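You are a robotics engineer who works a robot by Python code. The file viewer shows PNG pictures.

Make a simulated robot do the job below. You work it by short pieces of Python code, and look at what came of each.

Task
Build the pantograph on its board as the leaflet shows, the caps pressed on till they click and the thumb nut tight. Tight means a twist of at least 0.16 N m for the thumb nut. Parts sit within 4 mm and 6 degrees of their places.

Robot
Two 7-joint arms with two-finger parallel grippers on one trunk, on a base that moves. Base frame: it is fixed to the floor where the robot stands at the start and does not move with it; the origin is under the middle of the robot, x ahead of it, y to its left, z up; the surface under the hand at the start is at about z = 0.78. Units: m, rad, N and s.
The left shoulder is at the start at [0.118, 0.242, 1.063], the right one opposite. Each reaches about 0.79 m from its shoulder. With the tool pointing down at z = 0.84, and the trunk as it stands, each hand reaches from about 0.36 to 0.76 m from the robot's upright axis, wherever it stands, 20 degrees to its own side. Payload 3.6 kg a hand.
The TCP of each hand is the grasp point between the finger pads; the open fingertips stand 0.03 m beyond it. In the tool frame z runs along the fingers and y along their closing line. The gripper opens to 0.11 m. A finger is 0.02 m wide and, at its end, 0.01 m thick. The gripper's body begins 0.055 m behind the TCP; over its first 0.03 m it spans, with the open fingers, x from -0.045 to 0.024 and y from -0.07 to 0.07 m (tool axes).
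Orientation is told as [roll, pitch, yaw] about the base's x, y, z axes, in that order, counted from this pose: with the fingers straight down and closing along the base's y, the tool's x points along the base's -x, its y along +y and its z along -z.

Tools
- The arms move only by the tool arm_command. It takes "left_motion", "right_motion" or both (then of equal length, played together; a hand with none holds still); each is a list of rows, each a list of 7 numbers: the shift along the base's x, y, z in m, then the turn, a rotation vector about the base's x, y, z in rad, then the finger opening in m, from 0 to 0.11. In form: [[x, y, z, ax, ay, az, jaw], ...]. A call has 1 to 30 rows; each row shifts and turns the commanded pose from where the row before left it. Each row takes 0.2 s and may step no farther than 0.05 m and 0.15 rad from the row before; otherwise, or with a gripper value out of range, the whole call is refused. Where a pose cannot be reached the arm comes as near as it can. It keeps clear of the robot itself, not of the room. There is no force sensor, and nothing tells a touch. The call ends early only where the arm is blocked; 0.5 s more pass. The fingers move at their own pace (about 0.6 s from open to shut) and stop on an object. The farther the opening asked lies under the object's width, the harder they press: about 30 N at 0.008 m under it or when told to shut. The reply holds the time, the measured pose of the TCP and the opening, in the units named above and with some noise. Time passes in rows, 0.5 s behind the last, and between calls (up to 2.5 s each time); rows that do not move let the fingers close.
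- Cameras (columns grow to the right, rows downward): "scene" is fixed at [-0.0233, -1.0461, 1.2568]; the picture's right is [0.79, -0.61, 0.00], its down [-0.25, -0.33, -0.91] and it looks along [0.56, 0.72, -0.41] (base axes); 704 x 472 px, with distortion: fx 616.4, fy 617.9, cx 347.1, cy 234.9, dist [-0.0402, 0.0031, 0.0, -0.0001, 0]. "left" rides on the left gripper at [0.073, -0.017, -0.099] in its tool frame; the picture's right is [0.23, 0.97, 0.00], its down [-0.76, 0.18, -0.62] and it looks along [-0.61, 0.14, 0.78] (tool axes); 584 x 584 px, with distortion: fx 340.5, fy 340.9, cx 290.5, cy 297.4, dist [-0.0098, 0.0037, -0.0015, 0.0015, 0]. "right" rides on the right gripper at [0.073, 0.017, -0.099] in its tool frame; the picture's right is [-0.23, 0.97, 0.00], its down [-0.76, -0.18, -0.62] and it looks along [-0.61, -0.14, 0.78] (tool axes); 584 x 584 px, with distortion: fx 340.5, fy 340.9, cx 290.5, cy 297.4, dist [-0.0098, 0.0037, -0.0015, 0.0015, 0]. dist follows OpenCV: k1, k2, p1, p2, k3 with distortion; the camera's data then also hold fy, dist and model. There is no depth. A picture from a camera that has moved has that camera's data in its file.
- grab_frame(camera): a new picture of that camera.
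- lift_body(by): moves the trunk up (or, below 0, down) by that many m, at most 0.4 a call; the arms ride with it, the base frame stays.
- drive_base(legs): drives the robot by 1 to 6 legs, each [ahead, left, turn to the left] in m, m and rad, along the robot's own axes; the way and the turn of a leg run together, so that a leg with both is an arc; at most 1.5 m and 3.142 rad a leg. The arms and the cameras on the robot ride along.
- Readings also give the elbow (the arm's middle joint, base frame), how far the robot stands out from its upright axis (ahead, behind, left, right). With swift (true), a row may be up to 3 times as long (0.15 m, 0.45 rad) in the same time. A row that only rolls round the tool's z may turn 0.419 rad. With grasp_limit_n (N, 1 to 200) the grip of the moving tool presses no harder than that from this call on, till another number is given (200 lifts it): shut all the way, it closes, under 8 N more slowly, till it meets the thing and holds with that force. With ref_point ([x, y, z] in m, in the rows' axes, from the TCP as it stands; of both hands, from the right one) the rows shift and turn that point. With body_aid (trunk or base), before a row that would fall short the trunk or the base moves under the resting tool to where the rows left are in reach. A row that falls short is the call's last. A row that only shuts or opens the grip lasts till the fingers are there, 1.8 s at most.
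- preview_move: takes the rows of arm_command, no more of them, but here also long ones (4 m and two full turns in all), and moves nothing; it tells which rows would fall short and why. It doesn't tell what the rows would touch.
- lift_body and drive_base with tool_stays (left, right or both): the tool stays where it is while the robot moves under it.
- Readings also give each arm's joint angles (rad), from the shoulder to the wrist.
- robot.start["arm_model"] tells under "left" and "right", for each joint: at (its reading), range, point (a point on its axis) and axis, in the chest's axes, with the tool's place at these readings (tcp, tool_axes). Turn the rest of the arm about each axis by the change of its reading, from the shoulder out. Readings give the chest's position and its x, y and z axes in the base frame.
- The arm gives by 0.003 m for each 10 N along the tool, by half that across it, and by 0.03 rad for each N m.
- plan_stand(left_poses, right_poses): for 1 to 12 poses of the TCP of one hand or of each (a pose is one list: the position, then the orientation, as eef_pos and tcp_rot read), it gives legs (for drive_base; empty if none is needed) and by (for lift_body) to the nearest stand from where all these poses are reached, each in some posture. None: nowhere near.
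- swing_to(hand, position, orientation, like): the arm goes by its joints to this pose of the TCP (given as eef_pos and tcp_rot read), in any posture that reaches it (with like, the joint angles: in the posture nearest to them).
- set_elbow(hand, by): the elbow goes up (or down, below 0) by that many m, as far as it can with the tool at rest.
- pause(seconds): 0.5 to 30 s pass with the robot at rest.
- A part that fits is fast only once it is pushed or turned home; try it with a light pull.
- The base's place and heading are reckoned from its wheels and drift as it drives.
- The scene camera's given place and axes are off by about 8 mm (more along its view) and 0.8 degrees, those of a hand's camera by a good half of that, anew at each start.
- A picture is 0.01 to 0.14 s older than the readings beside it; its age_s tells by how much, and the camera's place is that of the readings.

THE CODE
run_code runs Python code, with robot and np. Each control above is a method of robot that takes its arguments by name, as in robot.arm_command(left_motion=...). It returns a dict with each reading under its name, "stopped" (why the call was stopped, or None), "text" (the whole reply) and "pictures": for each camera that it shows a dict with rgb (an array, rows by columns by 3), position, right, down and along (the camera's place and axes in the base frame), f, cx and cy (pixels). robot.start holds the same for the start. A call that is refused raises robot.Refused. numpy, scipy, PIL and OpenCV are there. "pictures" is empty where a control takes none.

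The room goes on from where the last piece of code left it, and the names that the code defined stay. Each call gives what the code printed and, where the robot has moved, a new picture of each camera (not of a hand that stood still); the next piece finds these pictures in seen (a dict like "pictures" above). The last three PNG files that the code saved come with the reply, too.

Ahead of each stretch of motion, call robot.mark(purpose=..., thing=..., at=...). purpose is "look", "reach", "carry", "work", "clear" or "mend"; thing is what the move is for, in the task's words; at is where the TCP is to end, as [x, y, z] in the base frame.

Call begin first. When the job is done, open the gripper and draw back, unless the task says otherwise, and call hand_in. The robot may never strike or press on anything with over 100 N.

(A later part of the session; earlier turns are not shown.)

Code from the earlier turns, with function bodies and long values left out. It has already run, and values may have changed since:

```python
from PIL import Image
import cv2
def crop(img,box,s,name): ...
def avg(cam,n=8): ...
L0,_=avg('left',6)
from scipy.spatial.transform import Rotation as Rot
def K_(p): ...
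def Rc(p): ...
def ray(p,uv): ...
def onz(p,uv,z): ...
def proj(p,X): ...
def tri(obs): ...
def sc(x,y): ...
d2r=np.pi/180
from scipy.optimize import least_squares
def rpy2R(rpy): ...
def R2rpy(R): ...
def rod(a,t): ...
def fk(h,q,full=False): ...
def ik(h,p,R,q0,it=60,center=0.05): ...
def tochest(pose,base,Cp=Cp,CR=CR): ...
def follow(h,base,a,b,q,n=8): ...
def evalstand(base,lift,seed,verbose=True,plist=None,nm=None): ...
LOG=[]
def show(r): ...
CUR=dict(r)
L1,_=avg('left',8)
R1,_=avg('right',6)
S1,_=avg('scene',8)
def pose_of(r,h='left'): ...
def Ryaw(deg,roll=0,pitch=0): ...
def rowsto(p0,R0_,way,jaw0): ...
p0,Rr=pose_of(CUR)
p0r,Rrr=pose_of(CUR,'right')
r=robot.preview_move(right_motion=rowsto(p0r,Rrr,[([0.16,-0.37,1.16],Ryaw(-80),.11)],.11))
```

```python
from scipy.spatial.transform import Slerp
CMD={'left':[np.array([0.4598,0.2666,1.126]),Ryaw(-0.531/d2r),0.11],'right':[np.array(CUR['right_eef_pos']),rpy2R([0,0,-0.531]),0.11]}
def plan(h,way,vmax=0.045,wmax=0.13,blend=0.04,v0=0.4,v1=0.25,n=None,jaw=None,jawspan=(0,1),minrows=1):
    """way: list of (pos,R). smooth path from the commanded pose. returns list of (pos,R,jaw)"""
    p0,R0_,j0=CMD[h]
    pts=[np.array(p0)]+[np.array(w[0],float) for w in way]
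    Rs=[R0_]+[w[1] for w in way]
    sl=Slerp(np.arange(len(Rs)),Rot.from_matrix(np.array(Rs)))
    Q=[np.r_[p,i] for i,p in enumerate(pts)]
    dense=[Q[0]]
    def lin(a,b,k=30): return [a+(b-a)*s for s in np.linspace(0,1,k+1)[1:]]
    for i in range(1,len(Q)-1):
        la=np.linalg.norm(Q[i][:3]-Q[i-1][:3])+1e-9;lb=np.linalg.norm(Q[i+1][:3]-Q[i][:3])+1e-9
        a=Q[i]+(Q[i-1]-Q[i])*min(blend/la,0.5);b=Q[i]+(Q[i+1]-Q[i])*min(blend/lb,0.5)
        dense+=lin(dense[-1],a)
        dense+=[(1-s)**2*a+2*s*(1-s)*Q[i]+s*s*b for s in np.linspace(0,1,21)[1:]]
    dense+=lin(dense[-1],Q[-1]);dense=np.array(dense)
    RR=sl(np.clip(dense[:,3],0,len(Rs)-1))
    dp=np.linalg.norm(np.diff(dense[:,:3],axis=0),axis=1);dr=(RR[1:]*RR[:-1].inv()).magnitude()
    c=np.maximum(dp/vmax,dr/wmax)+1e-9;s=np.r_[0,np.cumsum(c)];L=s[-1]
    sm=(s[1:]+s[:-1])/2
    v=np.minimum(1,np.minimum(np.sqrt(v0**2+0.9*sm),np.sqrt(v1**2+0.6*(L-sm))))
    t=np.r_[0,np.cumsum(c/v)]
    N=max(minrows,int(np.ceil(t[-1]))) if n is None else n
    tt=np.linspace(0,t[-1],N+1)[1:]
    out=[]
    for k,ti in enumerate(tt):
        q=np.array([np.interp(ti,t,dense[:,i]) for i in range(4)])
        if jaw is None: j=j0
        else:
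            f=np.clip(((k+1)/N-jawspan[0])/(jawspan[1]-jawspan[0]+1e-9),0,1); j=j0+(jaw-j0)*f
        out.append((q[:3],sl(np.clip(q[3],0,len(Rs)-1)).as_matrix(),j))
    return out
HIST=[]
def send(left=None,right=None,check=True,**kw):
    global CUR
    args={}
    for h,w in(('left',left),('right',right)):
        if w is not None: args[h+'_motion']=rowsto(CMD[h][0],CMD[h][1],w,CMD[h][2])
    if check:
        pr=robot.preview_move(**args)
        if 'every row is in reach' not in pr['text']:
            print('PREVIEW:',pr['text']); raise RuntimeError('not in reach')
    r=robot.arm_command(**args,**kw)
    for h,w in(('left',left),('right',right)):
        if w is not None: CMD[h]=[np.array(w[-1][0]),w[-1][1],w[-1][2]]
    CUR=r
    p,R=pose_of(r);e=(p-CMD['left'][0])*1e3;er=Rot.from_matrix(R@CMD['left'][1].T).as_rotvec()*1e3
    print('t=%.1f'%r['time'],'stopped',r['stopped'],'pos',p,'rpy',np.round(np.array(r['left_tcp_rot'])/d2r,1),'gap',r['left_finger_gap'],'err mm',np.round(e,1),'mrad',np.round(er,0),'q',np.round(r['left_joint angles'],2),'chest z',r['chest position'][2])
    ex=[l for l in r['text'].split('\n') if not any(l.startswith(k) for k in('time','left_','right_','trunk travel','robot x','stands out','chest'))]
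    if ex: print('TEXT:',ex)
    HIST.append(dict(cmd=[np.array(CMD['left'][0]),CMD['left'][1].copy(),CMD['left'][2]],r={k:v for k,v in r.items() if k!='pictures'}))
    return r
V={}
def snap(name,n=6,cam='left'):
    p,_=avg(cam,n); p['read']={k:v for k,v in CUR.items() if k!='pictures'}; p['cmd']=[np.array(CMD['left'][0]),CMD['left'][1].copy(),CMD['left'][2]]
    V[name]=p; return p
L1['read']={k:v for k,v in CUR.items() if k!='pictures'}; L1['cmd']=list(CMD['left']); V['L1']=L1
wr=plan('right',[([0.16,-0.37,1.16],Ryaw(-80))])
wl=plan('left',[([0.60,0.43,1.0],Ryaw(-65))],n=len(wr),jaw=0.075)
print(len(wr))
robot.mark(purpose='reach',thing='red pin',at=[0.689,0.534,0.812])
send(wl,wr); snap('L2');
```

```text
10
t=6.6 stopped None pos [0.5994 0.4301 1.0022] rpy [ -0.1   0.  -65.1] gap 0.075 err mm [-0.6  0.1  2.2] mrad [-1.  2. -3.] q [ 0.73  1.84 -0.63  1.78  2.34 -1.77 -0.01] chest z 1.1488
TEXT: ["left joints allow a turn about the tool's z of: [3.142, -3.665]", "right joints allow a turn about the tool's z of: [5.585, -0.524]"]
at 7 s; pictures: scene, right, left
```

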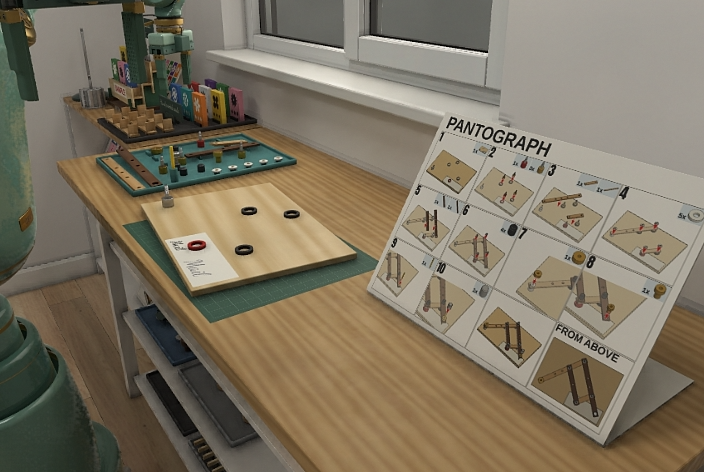

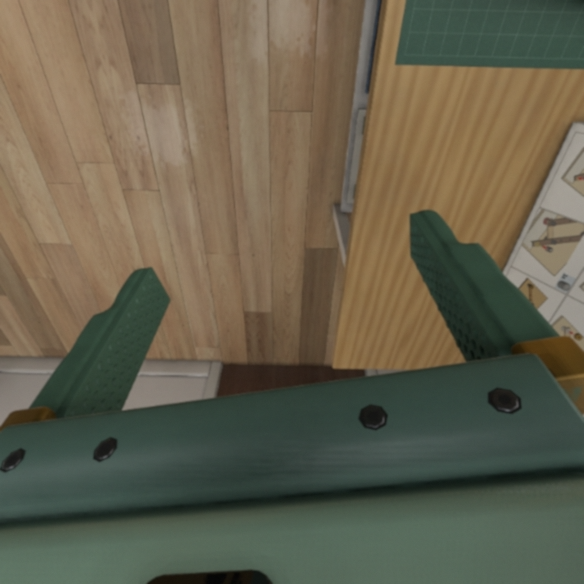

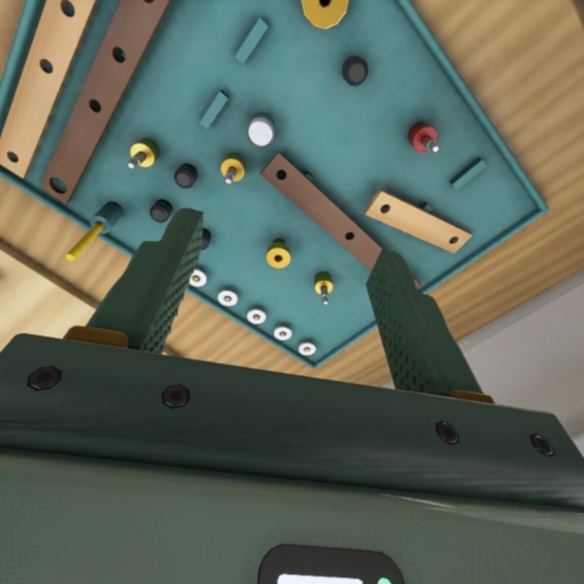

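```python
L2=V['L2']
def crop2(p,box,s,name,pts=None,lines=None):
    img=p['rgb'] if isinstance(p,dict) else p
    im=np.array(Image.fromarray(img).crop(box).resize((int((box[2]-box[0])*s),int((box[3]-box[1])*s)),Image.BICUBIC))
    f=lambda q:((np.array(q,float).reshape(-1,2)-box[:2]+.5)*s-.5)
    if pts is not None:
        for q in f(pts): cv2.circle(im,(int(round(q[0]*16)),int(round(q[1]*16))),24,(255,0,255),-1,cv2.LINE_AA,4)
    for l in (lines or []):
        cv2.polylines(im,[np.round(f(l)*16).astype(np.int32)],False,(0,255,0),1,cv2.LINE_AA,4)
    step=10 if s>=6 else 20 if s>=3 else 50
    for u in range((box[0]//step+1)*step,box[2],step):
        x=int((u-box[0]+.5)*s);cv2.line(im,(x,0),(x,6),(255,255,0),1);cv2.putText(im,str(u),(x-12,18),0,0.38,(255,255,0),1,cv2.LINE_AA)
    for v in range((box[1]//step+1)*step,box[3],step):
        y=int((v-box[1]+.5)*s);cv2.line(im,(0,y),(6,y),(255,255,0),1);cv2.putText(im,str(v),(8,y+4),0,0.38,(255,255,0),1,cv2.LINE_AA)
    if name: Image.fromarray(im).save(name)
    return im
for n,a,b in [('red tip',(511.8,239.5),(435.5,148.5)),('w1',(315,226),(197,278.5)),('w5',(333.3,315),(307,349)),('sleeve',(384.3,246),(278.5,258)),('weight',(442,171.2),(260.5,132)),('sl a',(457.6,253.3),(385,208.7)),('sl b',(466.2,290.6),(453.5,240.5)),('sd a',(427,199.6),(281.7,174.5)),('ll',(280.8,64.4),(13,157))]:
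    print(n,tri([(L1,a),(L2,b)]))
for p in (L1,L2):
    pp,RR=pose_of(p['read']);print(RR.T@(p['position']-pp),(RR.T@Rc(p)).T.ravel())
pp,RR=pose_of(robot.start);print(RR.T@(L0['position']-pp),(RR.T@Rc(L0)).T.ravel())
crop2(L2,(240,90,560,380),4.5,'a.png');
```

```text
red tip (array([0.6843, 0.5003, 0.8275]), [array([ 0., -0.]), array([0., 0.])])
w1 (array([0.6054, 0.256 , 0.7952]), [array([-0.1,  0.4]), array([-0.2, -0.4])])
w5 (array([0.7731, 0.2438, 0.7946]), [array([0. , 0.1]), array([-0.1, -0.1])])
sleeve (array([0.6544, 0.3411, 0.8121]), [array([-0. ,  0.1]), array([-0.1, -0.2])])
weight (array([0.575 , 0.4227, 0.8057]), [array([ 0. , -0.1]), array([0. , 0.1])])
sl a (array([0.7016, 0.4401, 0.8055]), [array([-0. ,  0.1]), array([-0.1, -0.1])])
sl b (array([0.7884, 0.4577, 0.7921]), [array([-0. ,  0.4]), array([-0.3, -0.5])])
sd a (array([0.6097, 0.4047, 0.7997]), [array([-0.,  0.]), array([-0. , -0.1])])
ll (array([0.4157, 0.2687, 0.7917]), [array([-0. ,  0.2]), array([-0.1, -0.2])])
[ 0.0719 -0.0168 -0.0988] [ 0.2269  0.9739  0.0002 -0.7621  0.1776 -0.6226 -0.6065  0.1411  0.7825]
[ 0.0741 -0.0165 -0.0976] [ 0.2296  0.9733  0.0014 -0.7599  0.1802 -0.6246 -0.6081  0.1424  0.781 ]
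[ 0.0714 -0.0157 -0.0997] [ 0.2271  0.9739  0.0015 -0.7616  0.1786 -0.6229 -0.6069  0.1403  0.7823]
at 7 s; pictures: a.png
```

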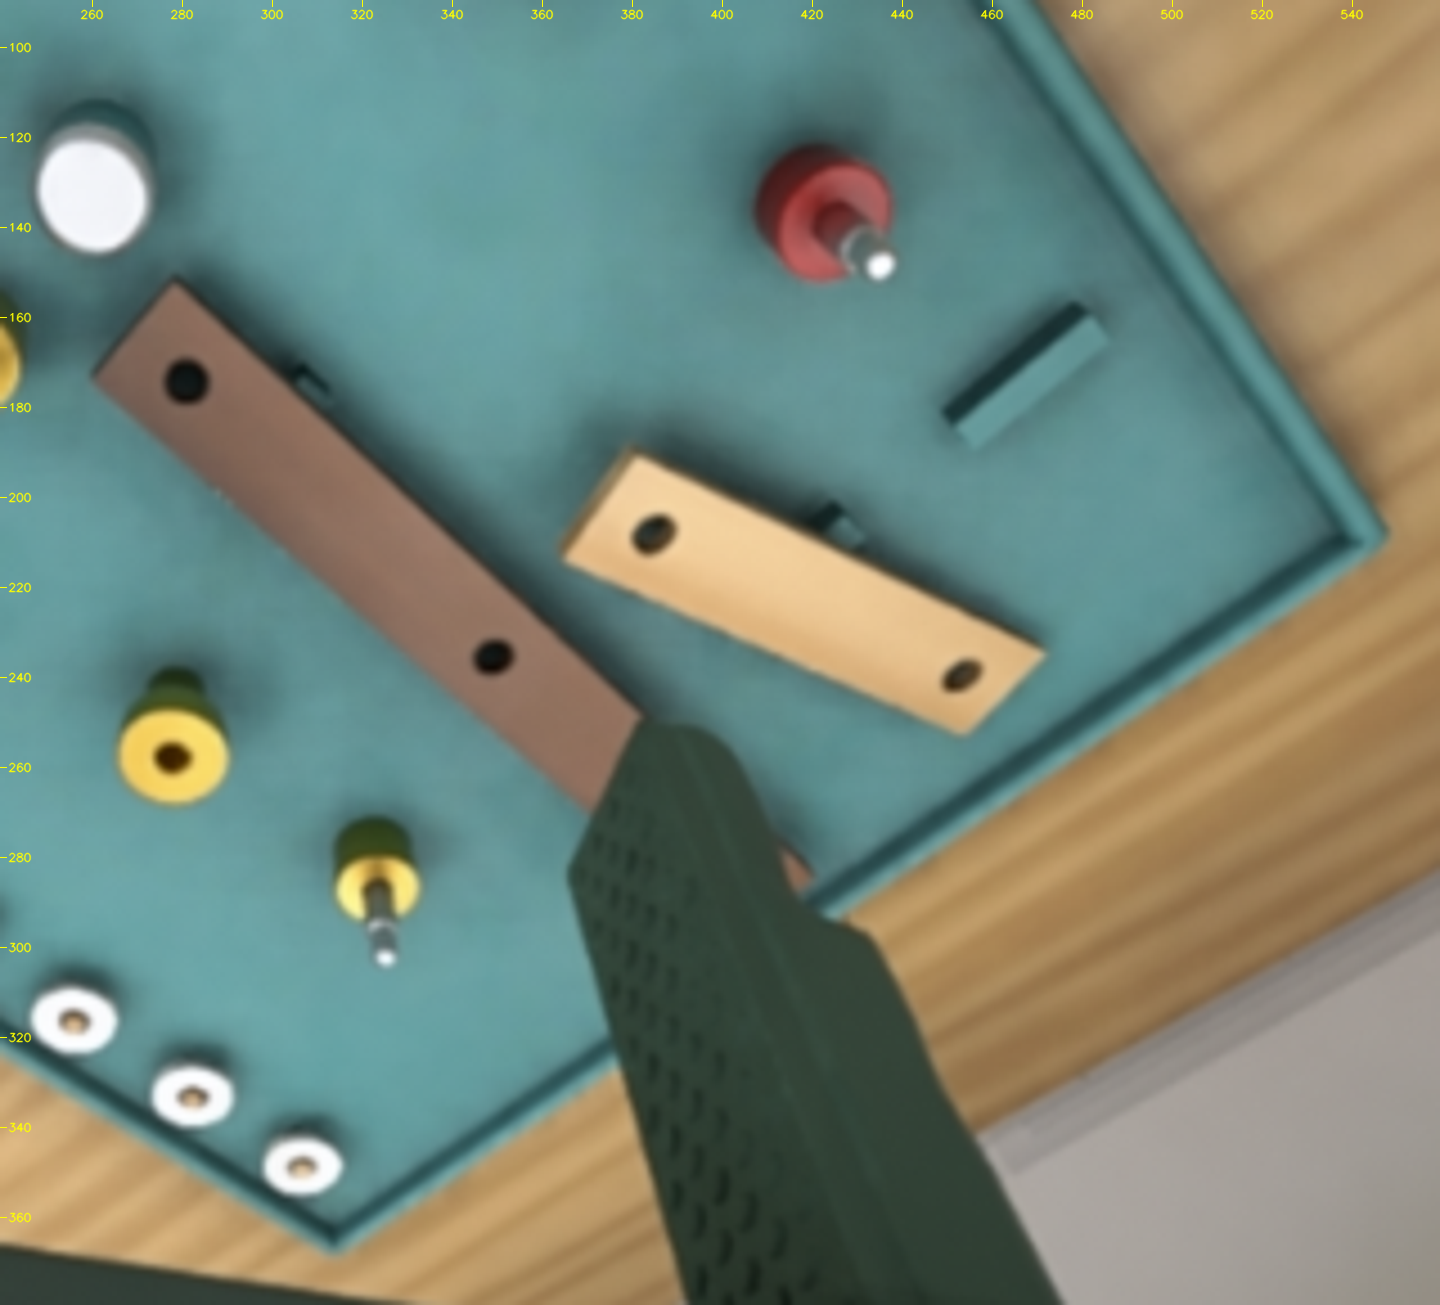

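```python
send(plan('left',[([0.684,0.500,0.885],Ryaw(-93))],jaw=0.04)); L3=snap('L3')
pp,RR=pose_of(L3['read']);print(RR.T@(L3['position']-pp),(RR.T@Rc(L3)).T.ravel())
for p in (L2,L3):
    pp,RR=p['cmd'][:2];print('cmd',RR.T@(p['position']-pp),(RR.T@Rc(p)).T.ravel())
crop2(L3,(100,40,500,400),3.5,'a.png');
```

```text
t=8.5 stopped None pos [0.6818 0.5003 0.8854] rpy [  0.   -0.1 -93. ] gap 0.0401 err mm [-2.2  0.3  0.4] mrad [-2.  0.  0.] q [ 0.76  1.47 -0.69  1.2   2.06 -1.74 -0.87] chest z 1.1488
TEXT: ["left joints allow a turn about the tool's z of: [2.094, -3.84]"]
[ 0.0743 -0.0146 -0.0997] [ 0.2267  0.974   0.0001 -0.7615  0.1773 -0.6235 -0.6073  0.1413  0.7818]
cmd [ 0.0745 -0.0166 -0.0998] [ 0.2272  0.9739  0.0033 -0.7604  0.1795 -0.6242 -0.6085  0.1393  0.7813]
cmd [ 0.0747 -0.0168 -0.1   ] [ 0.2269  0.9739  0.0005 -0.7602  0.1774 -0.625  -0.6088  0.1414  0.7806]
at 9 s; pictures: scene, left, a.png
```

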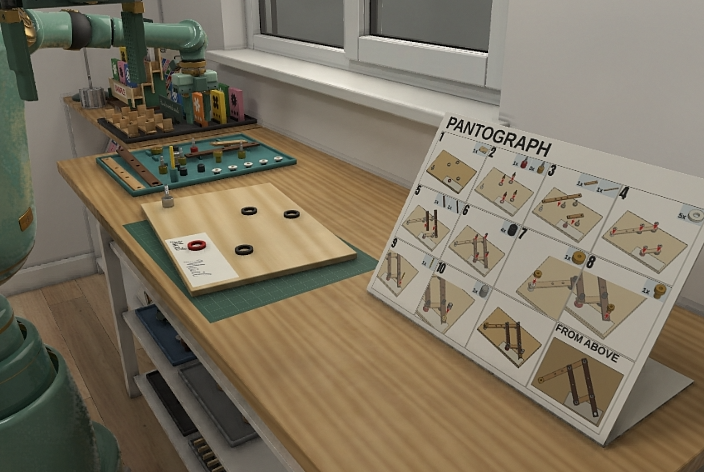

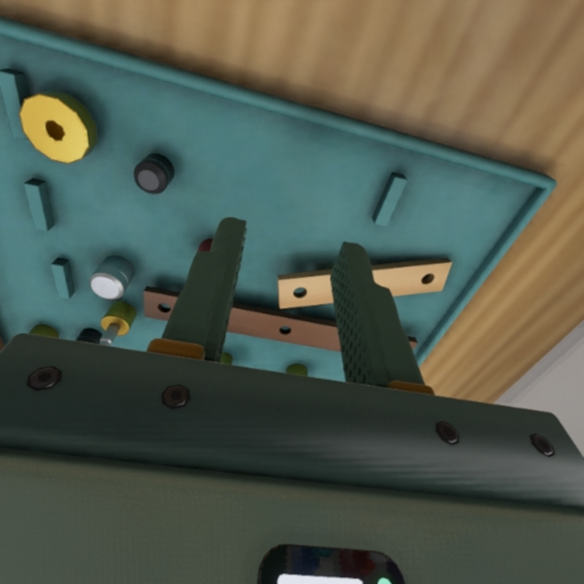

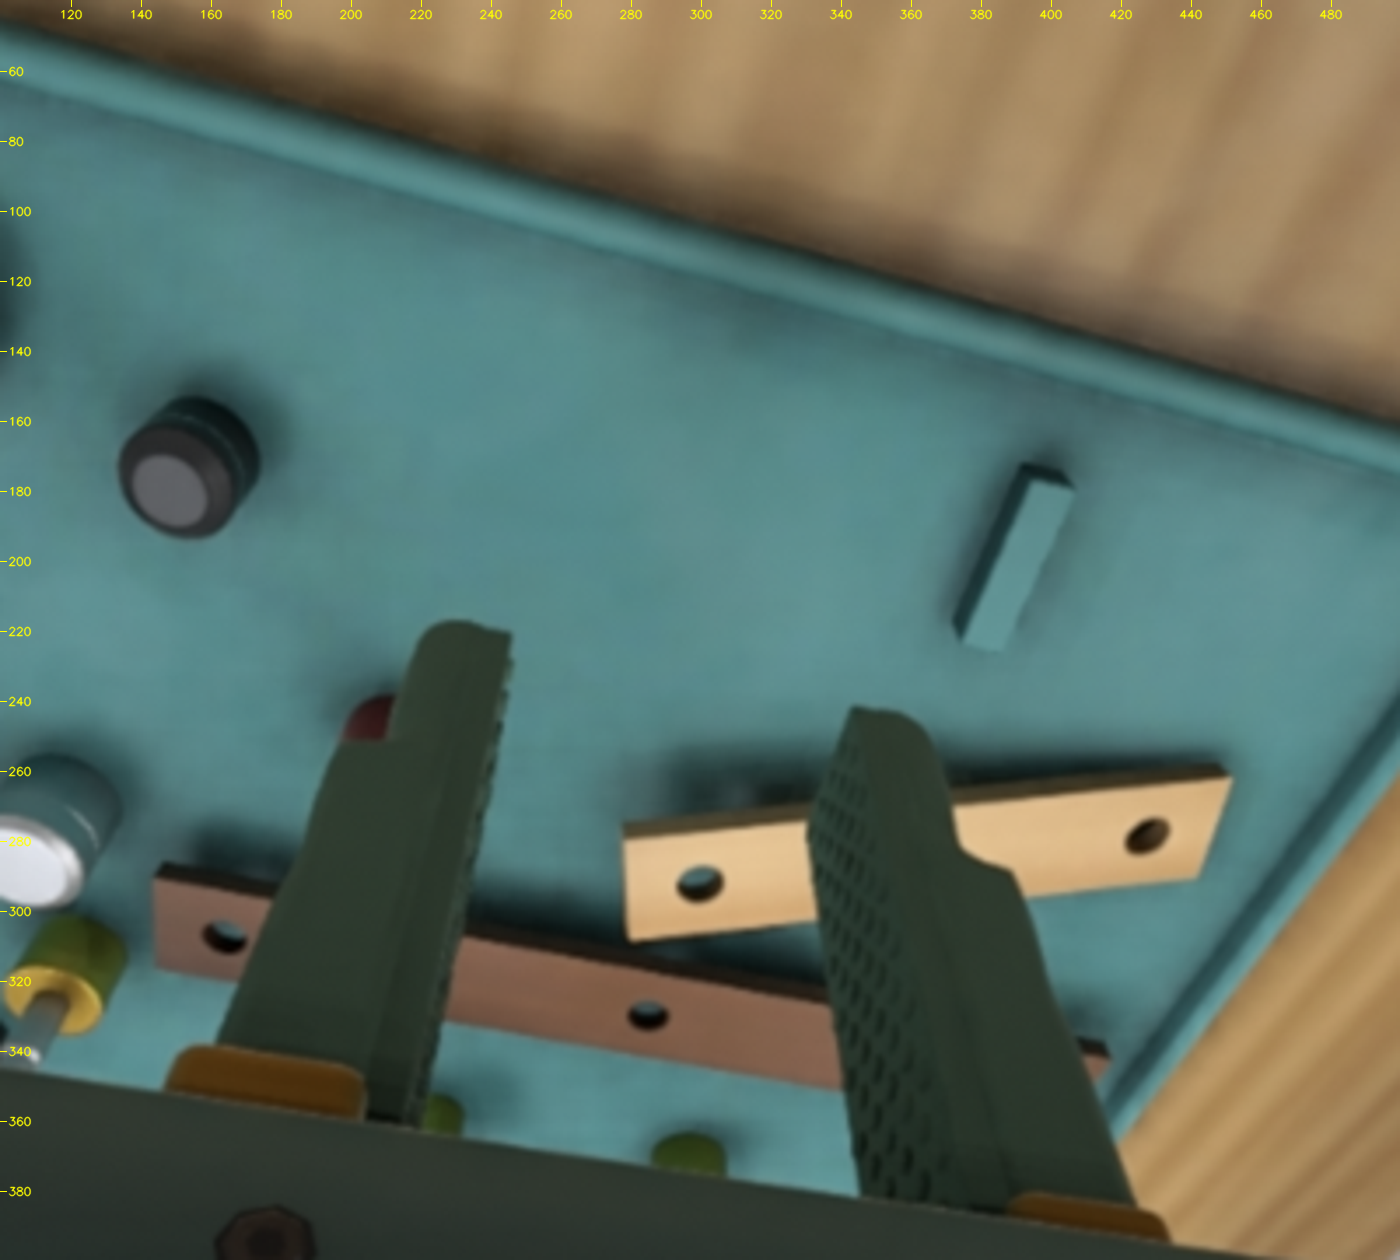

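```python
S2,_=avg('scene',8)
a=crop2(S1,(140,100,300,190),9,None);b=crop2(S2,(140,100,300,190),9,None)
Image.fromarray(np.vstack([a,b])).save('a.png')
print(proj(L3,[[0.6843,0.5003,0.8275],[0.6843,0.5003,0.785],[0.7016,0.4401,0.8055],[0.575,0.4227,0.8057]]))
print(onz(L3,[(205,245)],0.785))
```

```text
[[290.276  219.7808]
 [290.3813 187.9734]
 [300.0302 291.458 ]
 [106.5338 285.3191]]
[0.6347 0.452  0.785 ]
at 9 s; pictures: a.png
```

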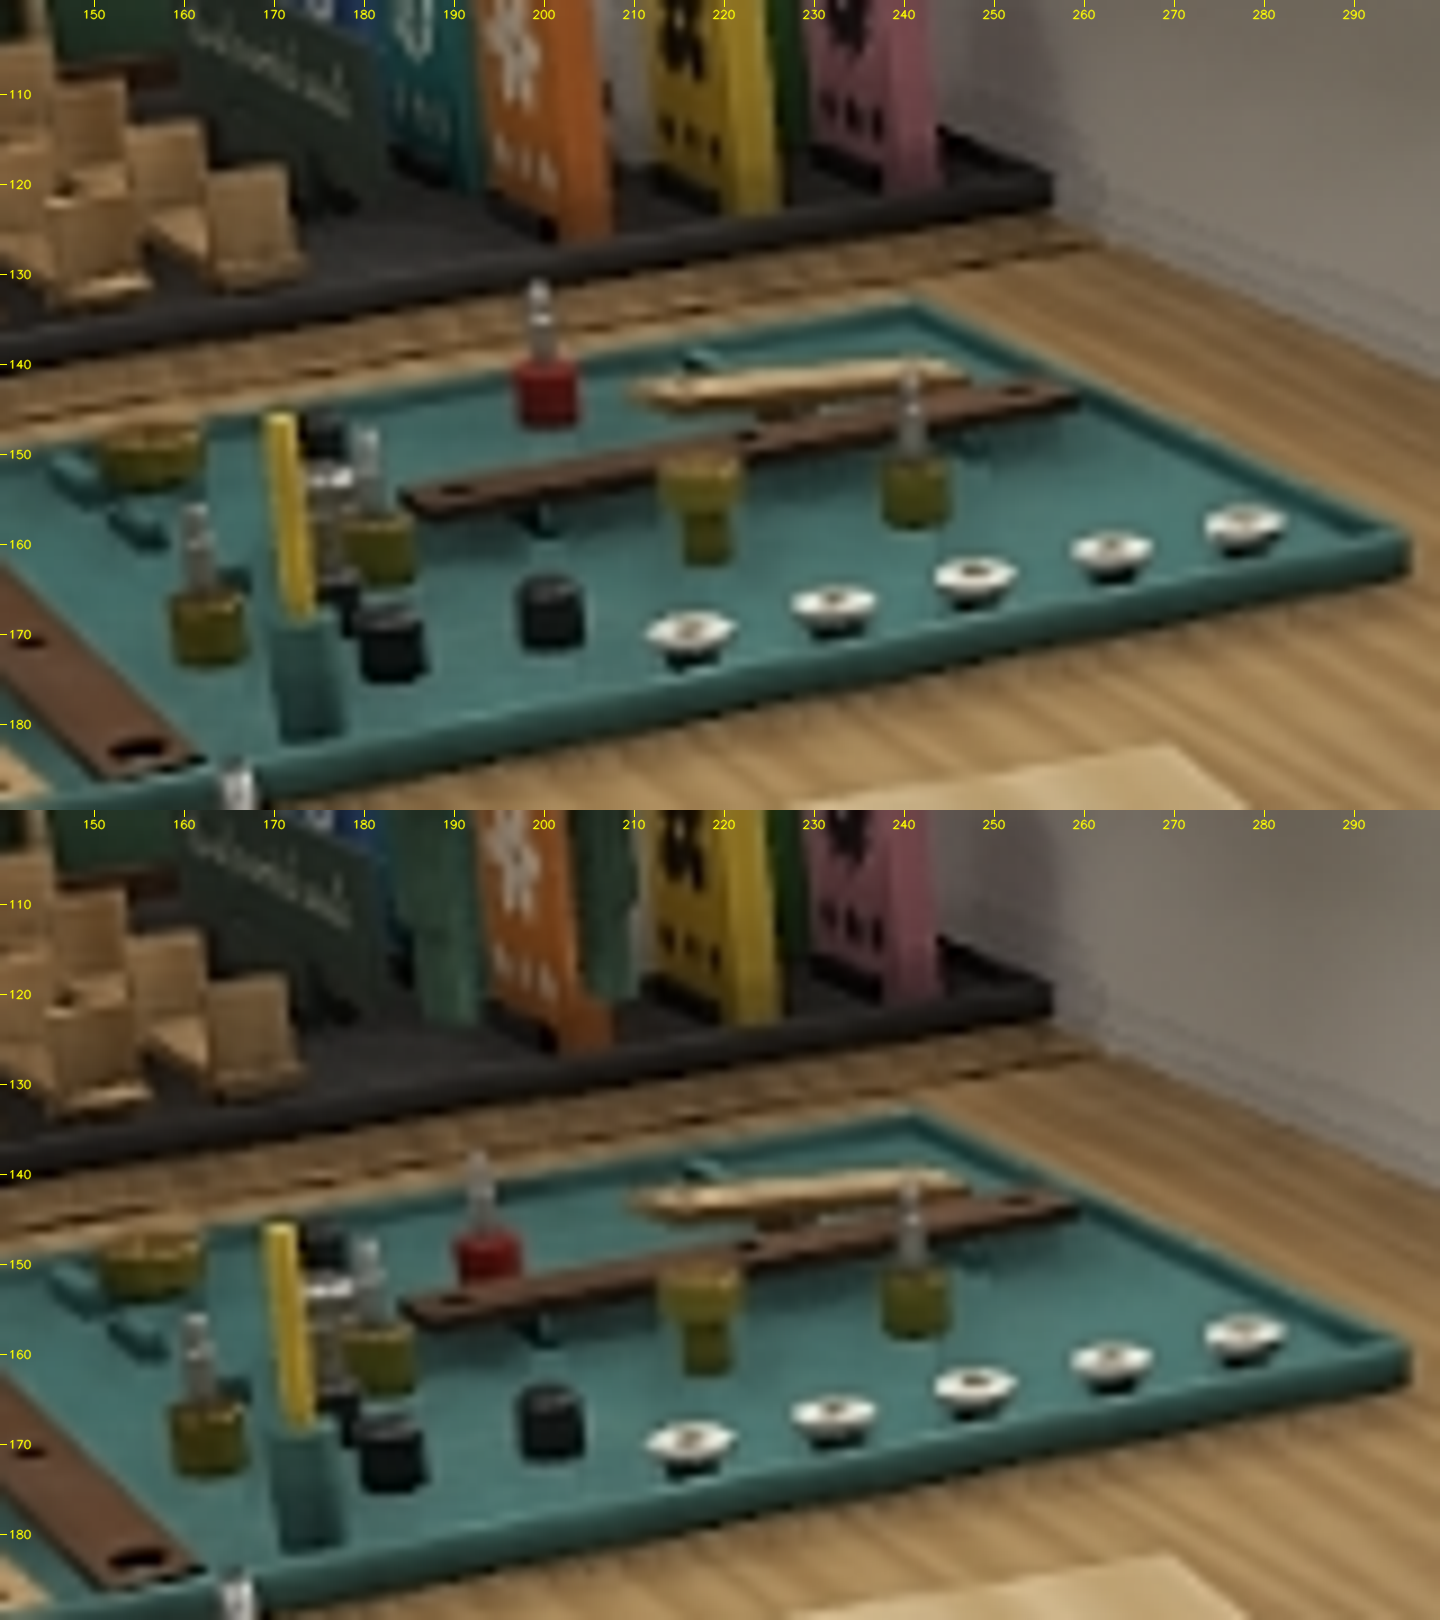

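```python
from scipy.ndimage import map_coordinates, gaussian_filter
def prof(p,uv,nrm,S,ds=0.25):
    t=np.arange(-S,S+1e-6,ds);Q=uv[:,None,:]+nrm[:,None,:]*t[None,:,None]
    if 'spl' not in p:
        from scipy.ndimage import spline_filter
        p['spl']=[spline_filter(gaussian_filter(p['f32'][...,c].astype(float),0.4),3) for c in range(3)]
    I=np.stack([map_coordinates(p['spl'][c],[Q[...,1],Q[...,0]],order=3,prefilter=False,mode='nearest') for c in range(3)],-1)
    return t,I,Q
def edges(p,uv,nrm,S=3,pol=0,col=None):
    """pol=+1: brighter along the normal, -1 darker, 0 any colour change"""
    t,I,Q=prof(p,uv,nrm,S);G=np.gradient(I,t,axis=1)
    if col is not None: g=G@np.array(col,float)*(pol or 1)
    else: g=np.linalg.norm(G,axis=2) if pol==0 else pol*G.sum(2)/np.sqrt(3)
    k=g[:,1:-1].argmax(1)+1;i=np.arange(len(uv))
    a,b,c=g[i,k-1],g[i,k],g[i,k+1];d=np.clip(0.5*(a-c)/(a-2*b+c-1e-9),-1,1)
    off=t[k]+d*(t[1]-t[0]);ok=(k>1)&(k<len(t)-2)&(uv.min(1)>3)&(uv[:,0]<p['rgb'].shape[1]-4)&(uv[:,1]<p['rgb'].shape[0]-4)
    return uv+nrm*off[:,None],b,ok
def circ(X,r,a,ax=None):
    if ax is None: return np.array(X)+r*np.c_[np.cos(a),np.sin(a),0*a]
    ax=np.array(ax)/np.linalg.norm(ax);e1=np.cross([0,1,0],ax);e1/=np.linalg.norm(e1);e2=np.cross(ax,e1)
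    return np.array(X)+r*(np.outer(np.cos(a),e1)+np.outer(np.sin(a),e2))
def circ_edges(p,X,r,a,S,pol,col=None,ax=None):
    uv=proj(p,circ(X,r,a,ax));tg=proj(p,circ(X,r,a+0.01,ax))-uv;n=np.c_[tg[:,1],-tg[:,0]];n/=np.linalg.norm(n,axis=1,keepdims=True)
    n*=np.sign(np.sum(n*(proj(p,circ(X,r*1.05,a,ax))-uv),1))[:,None]
    e,g,ok=edges(p,uv,n,S,pol,col);return e,g,ok,n
def fitcirc(p,uv0,z,r,pol=0,arc=None,fixr=False,S=3,col=None,gmin=3,X0=None):
    """horizontal circle at height z. arc in degrees about the direction toward the camera. returns centre px, X, r, rms, edge pts"""
    X=onz(p,[uv0],z) if X0 is None else np.array(X0,float)
    z=X[2]
    d=np.array(p['position'])-X;a0=np.arctan2(d[1],d[0])
    a=a0+(np.linspace(0,2*np.pi,48,endpoint=False) if arc is None else np.concatenate([np.arange(lo,hi+.1,5.)*d2r for lo,hi in (arc if np.ndim(arc)==2 else [arc])]))
    for it,s in enumerate([S,min(S,2),1.5]):
        e,g,ok,n=circ_edges(p,X,r,a,s,pol,col);ok&=g>gmin
        if ok.sum()<6: return None
        P_=onz(p,e[ok],z)[:,:2];sc_=p['f']/np.linalg.norm(d)
        f=lambda x:(np.linalg.norm(P_-x[:2]*1e-3,axis=1)-(r if fixr else x[2]*1e-3))*sc_
        o=least_squares(f,np.r_[X[:2],r]*1e3,loss='cauchy',f_scale=0.3 if it else 0.8)
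        X=np.r_[o.x[:2]*1e-3,z];r=r if fixr else o.x[2]*1e-3
    return dict(uv=proj(p,X),X=X,r=r,rms=float(np.median(np.abs(f(o.x)))*1.48),e=e[ok],n=int(ok.sum()))
# features: name:(z,r,pol,{view:uv})
V['L0']=L0
FE={
'w1':(.795,.010,-1,{'L1':(315,226),'L2':None,'L0':(186.3,324)}),
'w2':(.795,.010,-1,{'L1':(320.3,251.7),'L2':(228,297.5),'L0':(183.6,343.8)}),
'w3':(.795,.010,-1,{'L1':(325,274.5),'L2':(256,316)}),
'w4':(.795,.010,-1,{'L1':(329.4,295.7),'L2':(282,333)}),
'w5':(.795,.010,-1,{'L1':(333.3,315),'L2':(307,349)}),
'sleeve':(.812,.011,-1,{'L1':(384.3,246),'L2':(278,257.3)}),
'weight':(.806,.009,-1,{'L1':(442,171.2),'L2':(260,132.8),'L3':(106,285.5)}),
'sla':(.8055,.004,1,{'L1':(457.6,253.3),'L2':(384.7,208.2),'L3':(299.6,292)}),
'slb':(.792,.004,1,{'L1':(466.2,290.6),'L2':(453.2,239.5),'L3':(427.3,278.3)}),
'sda':(.80,.004,1,{'L1':(427,199.6),'L2':(281,174.2),'L3':(163.6,307),'L0':(288.2,344.7)}),
'sdb':(.80,.004,1,{'L2':(349.3,235.3),'L3':(284.6,329.5)}),
'll0':(.791,.004,1,{'L1':(280.8,64.4),'L2':(13,157),'L0':(203.6,199.3)}),
'll1':(.791,.004,1,{'L1':(366,39.7),'L2':(46,65.5),'L0':(282.6,220.5)}),
'll2':(.791,.004,1,{'L1':(410.8,27),'L2':(67.5,8),'L0':(319.6,230.6)}),
'll3':(.791,.004,1,{'L1':(457.6,13.7),'L0':(355.5,240.2)}),
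'ld0':(.793,.007,1,{'L1':(291,104.5),'L2':(58,184.5),'L0':(201,231.2)}),
'ld1':(.797,.004,1,{'L1':(372,85),'L2':(95,105.5),'L0':(274.8,253)}),
'ld2':(.799,.004,1,{'L1':(415.3,74.5),'L2':(119,54.5),'L0':(310.3,263.3)}),
'ld3':(.801,.004,1,{'L1':(460.3,63.4),'L0':(344.7,273.2)}),
'nut':(.80,.016,-1,{'L1':(523.3,134.6),'L3':(55.5,129),'L0':(370.7,334.3)}),
'cap4':(.80,.005,-1,{'L2':(354,72),'L3':(148,179.6)}),
}
OBS=[]
for k,(z,r_,pol,d) in FE.items():
    for v,uv in d.items():
        if uv is None: continue
        o=fitcirc(V[v],uv,z,r_,pol)
        if o is None: print(k,v,'fail');continue
        print(k,v,np.round(o['uv']-uv,2),'r %.2f rms %.2f'%(o['r']*1e3,o['rms']),o['n'],end=' | ')
        OBS.append((k,v,o['uv'],0.2))
    print()
```

```text
w1 L1 [-0.11 -0.14] r 11.21 rms 0.08 48 | w1 L0 [-0.06  0.37] r 11.31 rms 0.15 48 | 
w2 L1 [-0.1 -0. ] r 11.22 rms 0.12 48 | w2 L2 [-0.82  0.63] r 11.37 rms 0.12 48 | w2 L0 [-0.12  0.37] r 11.43 rms 0.10 48 | 
w3 L1 [-0.09  0.17] r 11.27 rms 0.12 48 | w3 L2 [-0.05  0.53] r 11.40 rms 0.10 48 | 
w4 L1 [-0.14  0.12] r 11.31 rms 0.09 48 | w4 L2 [0.29 0.37] r 11.34 rms 0.12 48 | 
w5 L1 [-0.03 -0.17] r 11.43 rms 0.13 48 | w5 L2 [-0.34 -0.12] r 11.43 rms 0.16 48 | 
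sleeve L1 [-0.12  0.11] r 11.78 rms 0.16 48 | sleeve L2 [0.06 0.49] r 11.79 rms 0.18 48 | 
weight L1 [0.36 1.17] r 9.18 rms 0.12 44 | weight L2 [-0.06  0.4 ] r 9.25 rms 0.35 48 | weight L3 [-1.44  2.07] r 8.97 rms 0.18 48 | 
sla L1 [0.03 0.03] r 3.76 rms 0.17 48 | sla L2 [0.16 0.17] r 4.19 rms 0.20 48 | sla L3 [0.   0.16] r 4.40 rms 0.33 48 | 
slb L1 [0.12 0.12] r 3.51 rms 0.20 48 | slb L2 [0.15 0.28] r 3.99 rms 0.25 48 | slb L3 [0.07 0.25] r 4.14 rms 0.45 48 | 
sda L1 [-0.02  0.08] r 4.16 rms 0.03 48 | sda L2 [0.01 0.24] r 4.27 rms 0.06 48 | sda L3 [0.11 0.37] r 4.35 rms 0.13 44 | sda L0 [ 0.09 -0.06] r 3.77 rms 0.06 48 | 
sdb L2 [-0.09  0.29] r 4.19 rms 0.07 48 | sdb L3 [0.1  0.27] r 4.30 rms 0.10 48 | 
ll0 L1 [ 0.07 -0.09] r 4.41 rms 0.04 48 | ll0 L2 [-0.77 -0.36] r 4.42 rms 0.06 48 | ll0 L0 [0.14 0.01] r 4.28 rms 0.06 48 | 
ll1 L1 [-0.11  0.28] r 4.44 rms 0.04 48 | ll1 L2 [-0.12  0.24] r 4.52 rms 0.04 48 | ll1 L0 [-0.01  0.12] r 4.34 rms 0.06 48 | 
ll2 L1 [0.03 0.24] r 4.45 rms 0.04 48 | ll2 L2 [-0.24  0.01] r 4.54 rms 0.02 34 | ll2 L0 [0.13 0.12] r 4.23 rms 0.05 48 | 
ll3 L1 [-0.03  0.13] r 4.45 rms 0.04 48 | ll3 L0 [-0.04  0.13] r 4.20 rms 0.08 48 | 
ld0 L1 [0.01 0.32] r 7.92 rms 0.07 48 | ld0 L2 [-0.42  0.44] r 7.49 rms 0.24 48 | ld0 L0 [-0.14  0.11] r 7.81 rms 0.16 48 | 
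ld1 L1 [0.07 0.19] r 4.52 rms 0.08 48 | ld1 L2 [-0.46 -0.15] r 4.40 rms 0.14 48 | ld1 L0 [0.09 0.13] r 4.39 rms 0.09 48 | 
ld2 L1 [0.08 0.17] r 4.51 rms 0.07 48 | ld2 L2 [-0.6  -0.08] r 4.51 rms 0.14 48 | ld2 L0 [0.13 0.09] r 4.47 rms 0.07 48 | 
ld3 L1 [0.21 0.4 ] r 4.70 rms 0.06 48 | ld3 L0 [0.04 0.27] r 4.70 rms 0.10 48 | 
nut L1 [-0.23  0.69] r 15.80 rms 0.14 48 | nut L3 [-1.09  1.17] r 15.38 rms 0.29 45 | nut L0 [ 0.06 -0.06] r 15.66 rms 0.13 48 | 
cap4 L2 [2.28 0.32] r 5.81 rms 0.11 48 | cap4 L3 [0.02 0.38] r 5.60 rms 0.09 48 |
at 9 s; pictures: none, as the robot has not moved
```

```python
OBS=[o for o in OBS if not(o[0]=='weight') and not(o[0] in('nut','cap4'))]
Tn=np.array([0.0733,-0.0168,-0.0992]); Rn=np.array([[0.2269,0.9739,0.0],[-0.7615,0.1774,-0.6234],[-0.6071,0.1414,0.7819]]).T
u,s,vt=np.linalg.svd(Rn);Rn=u@vt
def pixn(p,uv): return cv2.undistortPoints(np.array(uv,float).reshape(-1,1,2),K_(p),np.array(p['dist'],float)).reshape(-1,2)
def raw(p):
    if 'raw' not in p: p['raw']=(np.array(p['position'],float),Rc(p))
    return p['raw']
def setpose(p,c,R):
    raw(p);p['position']=np.array(c);p['right'],p['down'],p['along']=R.T
def BA(OBS,views,sp=0.5e-3,sr=1.5e-3,verbose=True,extra=None):
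    names=sorted({o[0] for o in OBS if o[1] in views});ob=[o for o in OBS if o[1] in views]
    names=[n for n in names if sum(o[0]==n for o in ob)>=2];ob=[o for o in ob if o[0] in names]
    X0=np.array([tri([(V[o[1]],o[2]) for o in ob if o[0]==n])[0] for n in names])
    nn=np.array([pixn(V[o[1]],o[2])[0] for o in ob]);vi=np.array([views.index(o[1]) for o in ob]);xi=np.array([names.index(o[0]) for o in ob]);sg=np.array([o[3] for o in ob])
    C0=np.array([raw(V[v])[0] for v in views]);RR0=np.array([raw(V[v])[1] for v in views]);nv=len(views)
    W=np.tile(np.r_[[sp]*3,[sr]*3],(nv,1))*1e3
    if 'L0' in views: W[views.index('L0')]=[10,10,sp*2e3,3,3,10]
    def cams(x):
        m=x[:6]*1e-3;dv=x[6:6+6*nv].reshape(nv,6)*1e-3
        Rv=Rot.from_rotvec(dv[:,3:]).as_matrix()@RR0
        C=C0+dv[:,:3]+Rv@(Rn.T@m[:3]);return C,Rv@(Rn.T@Rot.from_rotvec(m[3:]).as_matrix()@Rn)
    def f(x):
        C,R=cams(x);X=x[6+6*nv:].reshape(-1,3)*1e-3
        c=np.einsum('nij,ni->nj',R[vi],X[xi]-C[vi]);e=(c[:,:2]/c[:,2:]-nn)*340.7/sg[:,None]
        out=[e.ravel(),x[:3]/3.0,x[3:6]/5.,(x[6:6+6*nv].reshape(nv,6)/W).ravel()]
        if extra: out.append(extra(x[:6]*1e-3,dict(zip(names,X))))
        return np.concatenate(out)
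    o=least_squares(f,np.r_[np.zeros(6+6*nv),X0.ravel()*1e3],loss='soft_l1',f_scale=2.0)
    cov=np.linalg.inv(o.jac.T@o.jac);sd=np.sqrt(np.diag(cov))
    C,R=cams(o.x);X=dict(zip(names,o.x[6+6*nv:].reshape(-1,3)*1e-3));e=f(o.x)[:2*len(ob)].reshape(-1,2)*sg[:,None]
    if verbose:
        print('mount (tool mm, mrad)',np.round(o.x[:6],2),'sd',np.round(sd[:6],2),'rms px %.3f'%e.std())
        for i,v in enumerate(views): print(' ',v,np.round(o.x[6+6*i:12+6*i],2))
        for ob_,ee in zip(ob,e):
            if np.abs(ee).max()>0.5: print('  big',ob_[:2],np.round(ee,2))
    return o.x[:6]*1e-3,C,R,X
m,C,R,X=BA(OBS,['L0','L1','L2','L3'])
for k in X: print(k,X[k])
ims=[crop2(V[v],b,10,None) for v,b in (('L1',(120,190,180,250)),('L1',(390,245,450,305)),('L2',(165,198,225,258)),('L2',(355,238,415,298)),('L3',(205,208,265,268)),('L3',(318,232,378,292)))]
Image.fromarray(np.vstack([np.hstack(ims[0::2]),np.hstack(ims[1::2])])).save('a.png')
```

```text
mount (tool mm, mrad) [ 0.86  1.1  -0.01 -0.4  -5.46 -0.84] sd [1.93 1.88 3.   2.59 2.76 4.22] rms px 0.030
  L0 [  3.22  -6.2   -0.1    0.6    1.51 -13.62]
  L1 [-0.13 -0.05 -0.02 -0.19 -0.43  0.85]
  L2 [ 0.25  0.13 -0.03  0.26 -0.43 -0.93]
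  L3 [-0.12 -0.06  0.08 -0.36  0.69  0.4 ]
ld0 [0.4564 0.2685 0.7945]
ld1 [0.4635 0.3568 0.7996]
ld2 [0.4671 0.401  0.8019]
ld3 [0.4709 0.4453 0.8038]
ll0 [0.4175 0.2693 0.7933]
ll1 [0.4237 0.3577 0.7932]
ll2 [0.4269 0.402  0.7931]
ll3 [0.4299 0.4464 0.793 ]
sda [0.6107 0.4049 0.8019]
sdb [0.6992 0.3987 0.802 ]
sla [0.7022 0.4405 0.808 ]
slb [0.7881 0.4582 0.7956]
sleeve [0.6554 0.3415 0.8142]
w1 [0.6057 0.2568 0.7984]
w2 [0.6478 0.2538 0.7983]
w3 [0.6897 0.2507 0.7979]
w4 [0.7316 0.2477 0.798 ]
w5 [0.7735 0.2449 0.798 ]
at 9 s; pictures: a.png
```

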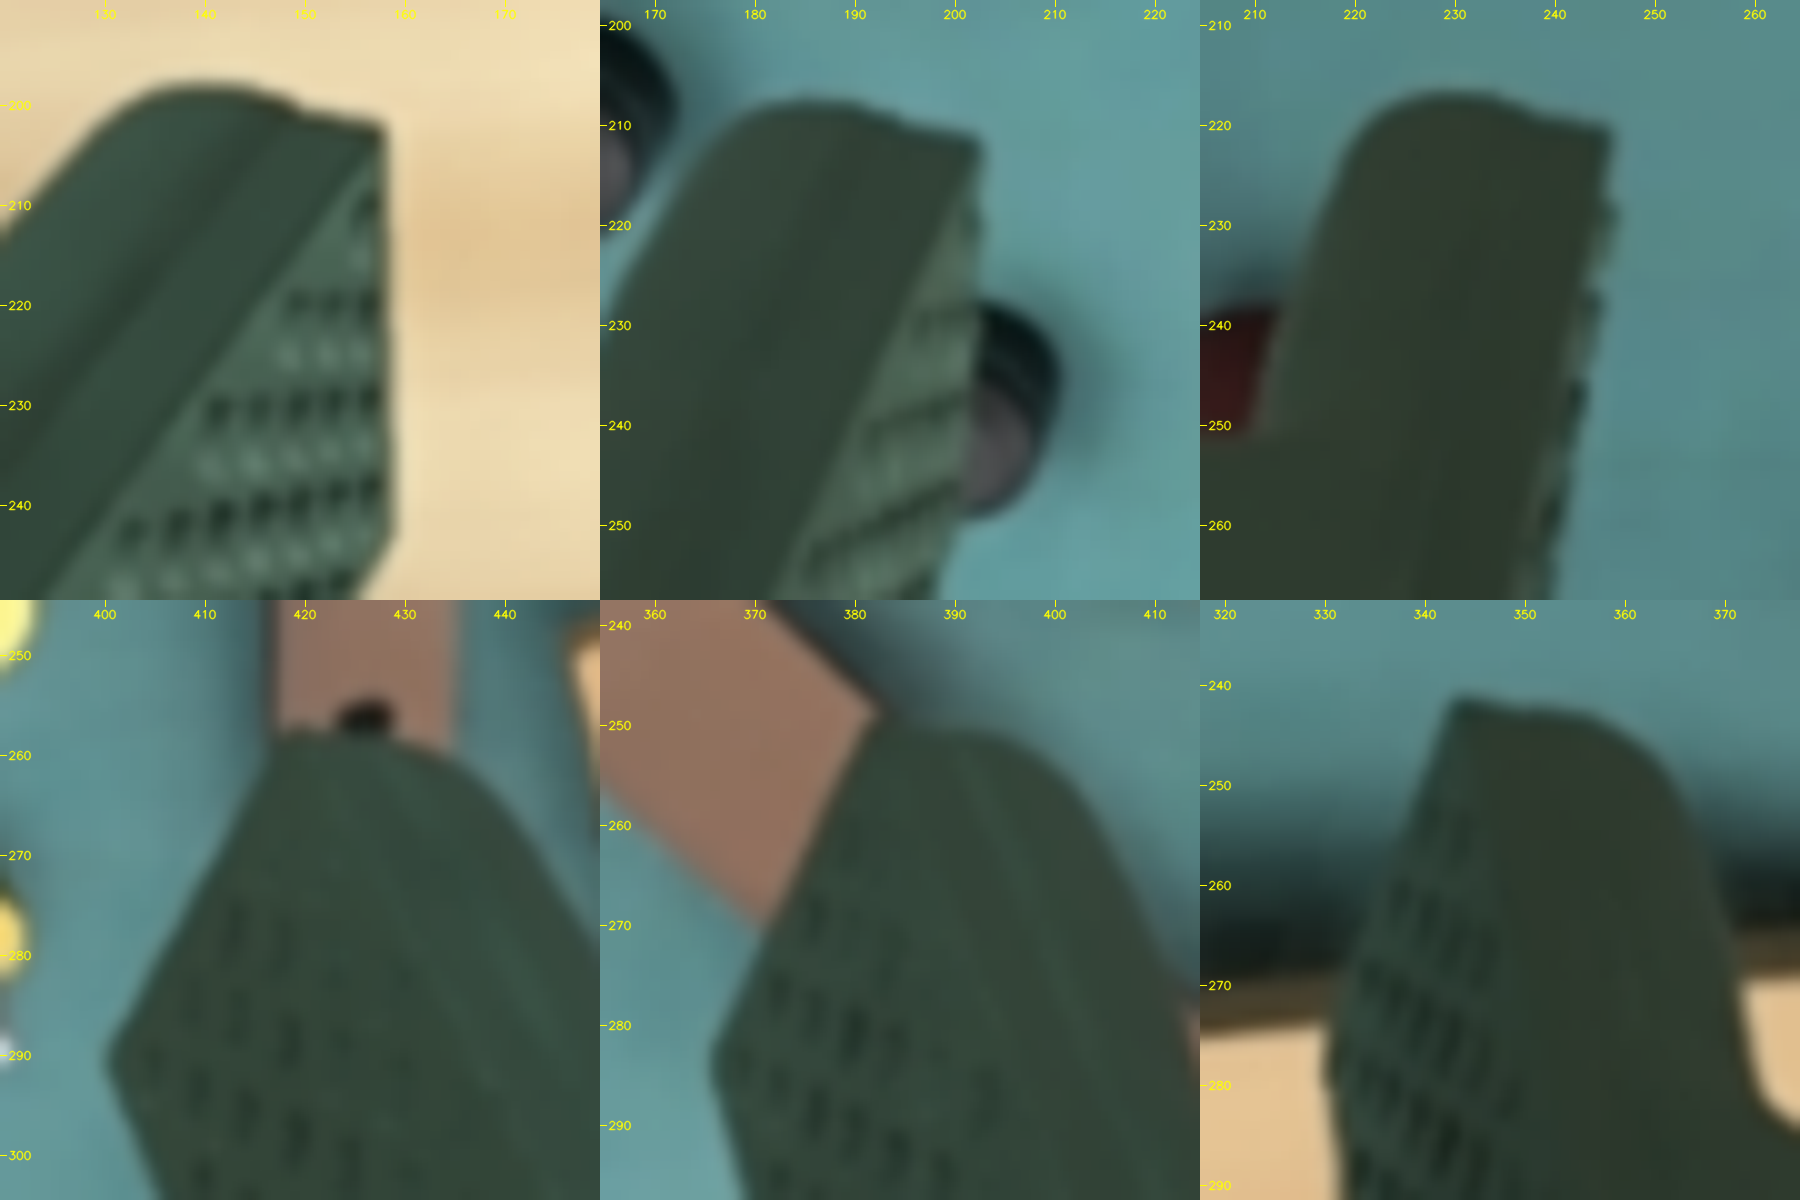

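```python
FT=[(1,-1,.1098,(158.3,201.7)),(1,-1,.075,(203,211.2)),(1,-1,.0401,(246,220.1)),(-1,-1,.1098,(159.2,243.3)),
    (1,1,.1098,(417,257)),(1,1,.0401,(342.8,240.8)),(-1,1,.1098,(399.7,290.5)),(-1,1,.075,(365.2,284.2)),(-1,1,.0401,(329.3,277.8))]
ftn=pixn(L1,[f[3] for f in FT]);fa=np.array([f[:3] for f in FT],float)
def ftres(m,w,dl,zt):
    Pt=np.c_[fa[:,0]*w,fa[:,1]*(fa[:,2]/2+dl),np.full(len(fa),zt)]
    c=(Pt-Tn-m[:3])@(Rot.from_rotvec(m[3:]).as_matrix()@Rn)
    return ((c[:,:2]/c[:,2:]-ftn)*340.7).ravel()
for rot in (m[3:],np.zeros(3)):
    o=least_squares(lambda x:ftres(np.r_[x[:3]*1e-3,rot],x[3]*1e-3,x[4]*1e-3,0.03),[0,0,0,10,0]);print(o.x,np.round(o.fun,2))
o=least_squares(lambda x:ftres(np.r_[x[:3]*1e-3,x[5:8]*1e-3],x[3]*1e-3,0,0.03),[0,0,0,10,0,0,0,0]);print(o.x,np.round(o.fun,2))
```

```text
[ 1.9921 -0.4582  0.7532  9.7035  0.8501] [ 0.34  0.23 -0.15  0.07 -0.26  0.24 -0.16  0.53  0.91 -0.28  0.01  0.05 -0.39  0.11 -0.31 -0.27 -0.02 -0.79]
[ 1.3009 -0.3333  0.3381  9.684   0.845 ] [ 0.36  0.29 -0.16  0.11 -0.29  0.24 -0.18  0.61  0.87 -0.38 -0.06 -0.01 -0.31  0.09 -0.26 -0.28 -0.   -0.78]
[  -3.2592   -0.1542    0.9681    9.3679 -106.7325    0.4421   24.5248   -2.1855] [ 0.21 -0.03  0.45  0.04  1.01  0.42 -0.75  0.22  1.01 -0.05 -1.15 -0.11  0.27  0.45 -0.34 -0.13 -0.81 -0.85]
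at 9 s; pictures: none, as the robot has not moved
```

```python
def exF(m,X): return ftres(m,0.0097,0.00085,0.03)/0.5
MOUNT,C,R,MAP=BA(OBS,['L0','L1','L2','L3'],extra=exF)
def applyBA(views,C,R):
    for v,c,r_ in zip(views,C,R): setpose(V[v],c,r_)
applyBA(['L0','L1','L2','L3'],C,R)
for k in ('ll0','ll3','w1','sda','sla','slb'): print(k,MAP[k])
def mountpose(p):
    c,R=raw(p);setpose(p,c+R@(Rn.T@MOUNT[:3]),R@Rn.T@Rot.from_rotvec(MOUNT[3:]).as_matrix()@Rn)
def toolpose(p):
    Rt=Rc(p)@(Rot.from_rotvec(MOUNT[3:]).as_matrix()@Rn).T
    return np.array(p['position'])-Rt@(Tn+MOUNT[:3]),Rt
def snap(name,n=5,cam='left'):
    p,_=avg(cam,n); p['read']={k:v for k,v in CUR.items() if k!='pictures'}; p['cmd']=[np.array(CMD['left'][0]),CMD['left'][1].copy(),CMD['left'][2]]
    if cam=='left':
        mountpose(p);t,Rt=toolpose(p)
        print(name,'tool by cam - cmd: mm',np.round((t-p['cmd'][0])*1e3,1),'mrad',np.round(Rot.from_matrix(Rt@p['cmd'][1].T).as_rotvec()*1e3,1))
    V[name]=p; return p
print(tri([(L1,(511.8,239.5)),(L2,(435.2,148.3))]), onz(L3,[(209,238.5),(199,248)],0.787))
robot.mark(purpose='reach',thing='red pin',at=[0.636,0.446,0.824])
send(plan('left',[([0.636,0.446,0.872],Ryaw(-93))],jaw=0.04)); L4=snap('L4')
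crop2(L4,(180,120,400,320),6,'a.png');
```

```text
mount (tool mm, mrad) [ 1.83 -0.76  0.77 -1.24 -4.81 -3.21] sd [0.35 0.35 0.32 1.95 2.51 1.71] rms px 0.033
  L0 [  2.04  -5.37  -0.08   0.71   1.04 -13.66]
  L1 [-0.16  0.03  0.07  0.06 -0.69  0.87]
  L2 [ 0.32  0.14 -0.02  0.46 -0.55 -0.8 ]
  L3 [-0.16 -0.15 -0.02 -0.4   0.95  0.52]
ll0 [0.4159 0.2688 0.7914]
ll3 [0.4279 0.4464 0.7914]
w1 [0.6046 0.2568 0.7966]
sda [0.6092 0.4053 0.8003]
sla [0.7009 0.4412 0.8064]
slb [0.7871 0.4591 0.794 ]
(array([0.6832, 0.501 , 0.8286]), [array([ 0., -0.]), array([0., 0.])]) [[0.6372 0.4592 0.787 ]
 [0.6309 0.4508 0.787 ]]
t=9.5 stopped None pos [0.6345 0.4466 0.8728] rpy [  0.1   0.1 -92.9] gap 0.0401 err mm [-1.5  0.6  0.8] mrad [ 1. -2.  1.] q [ 0.64  1.62 -0.76  1.57  2.05 -1.5  -0.69] chest z 1.1488
TEXT: ["left joints allow a turn about the tool's z of: [2.269, -3.665]"]
L4 tool by cam - cmd: mm [-1.2  1.   0.7] mrad [2.3 0.6 0.8]
at 10 s; pictures: scene, left, a.png
```

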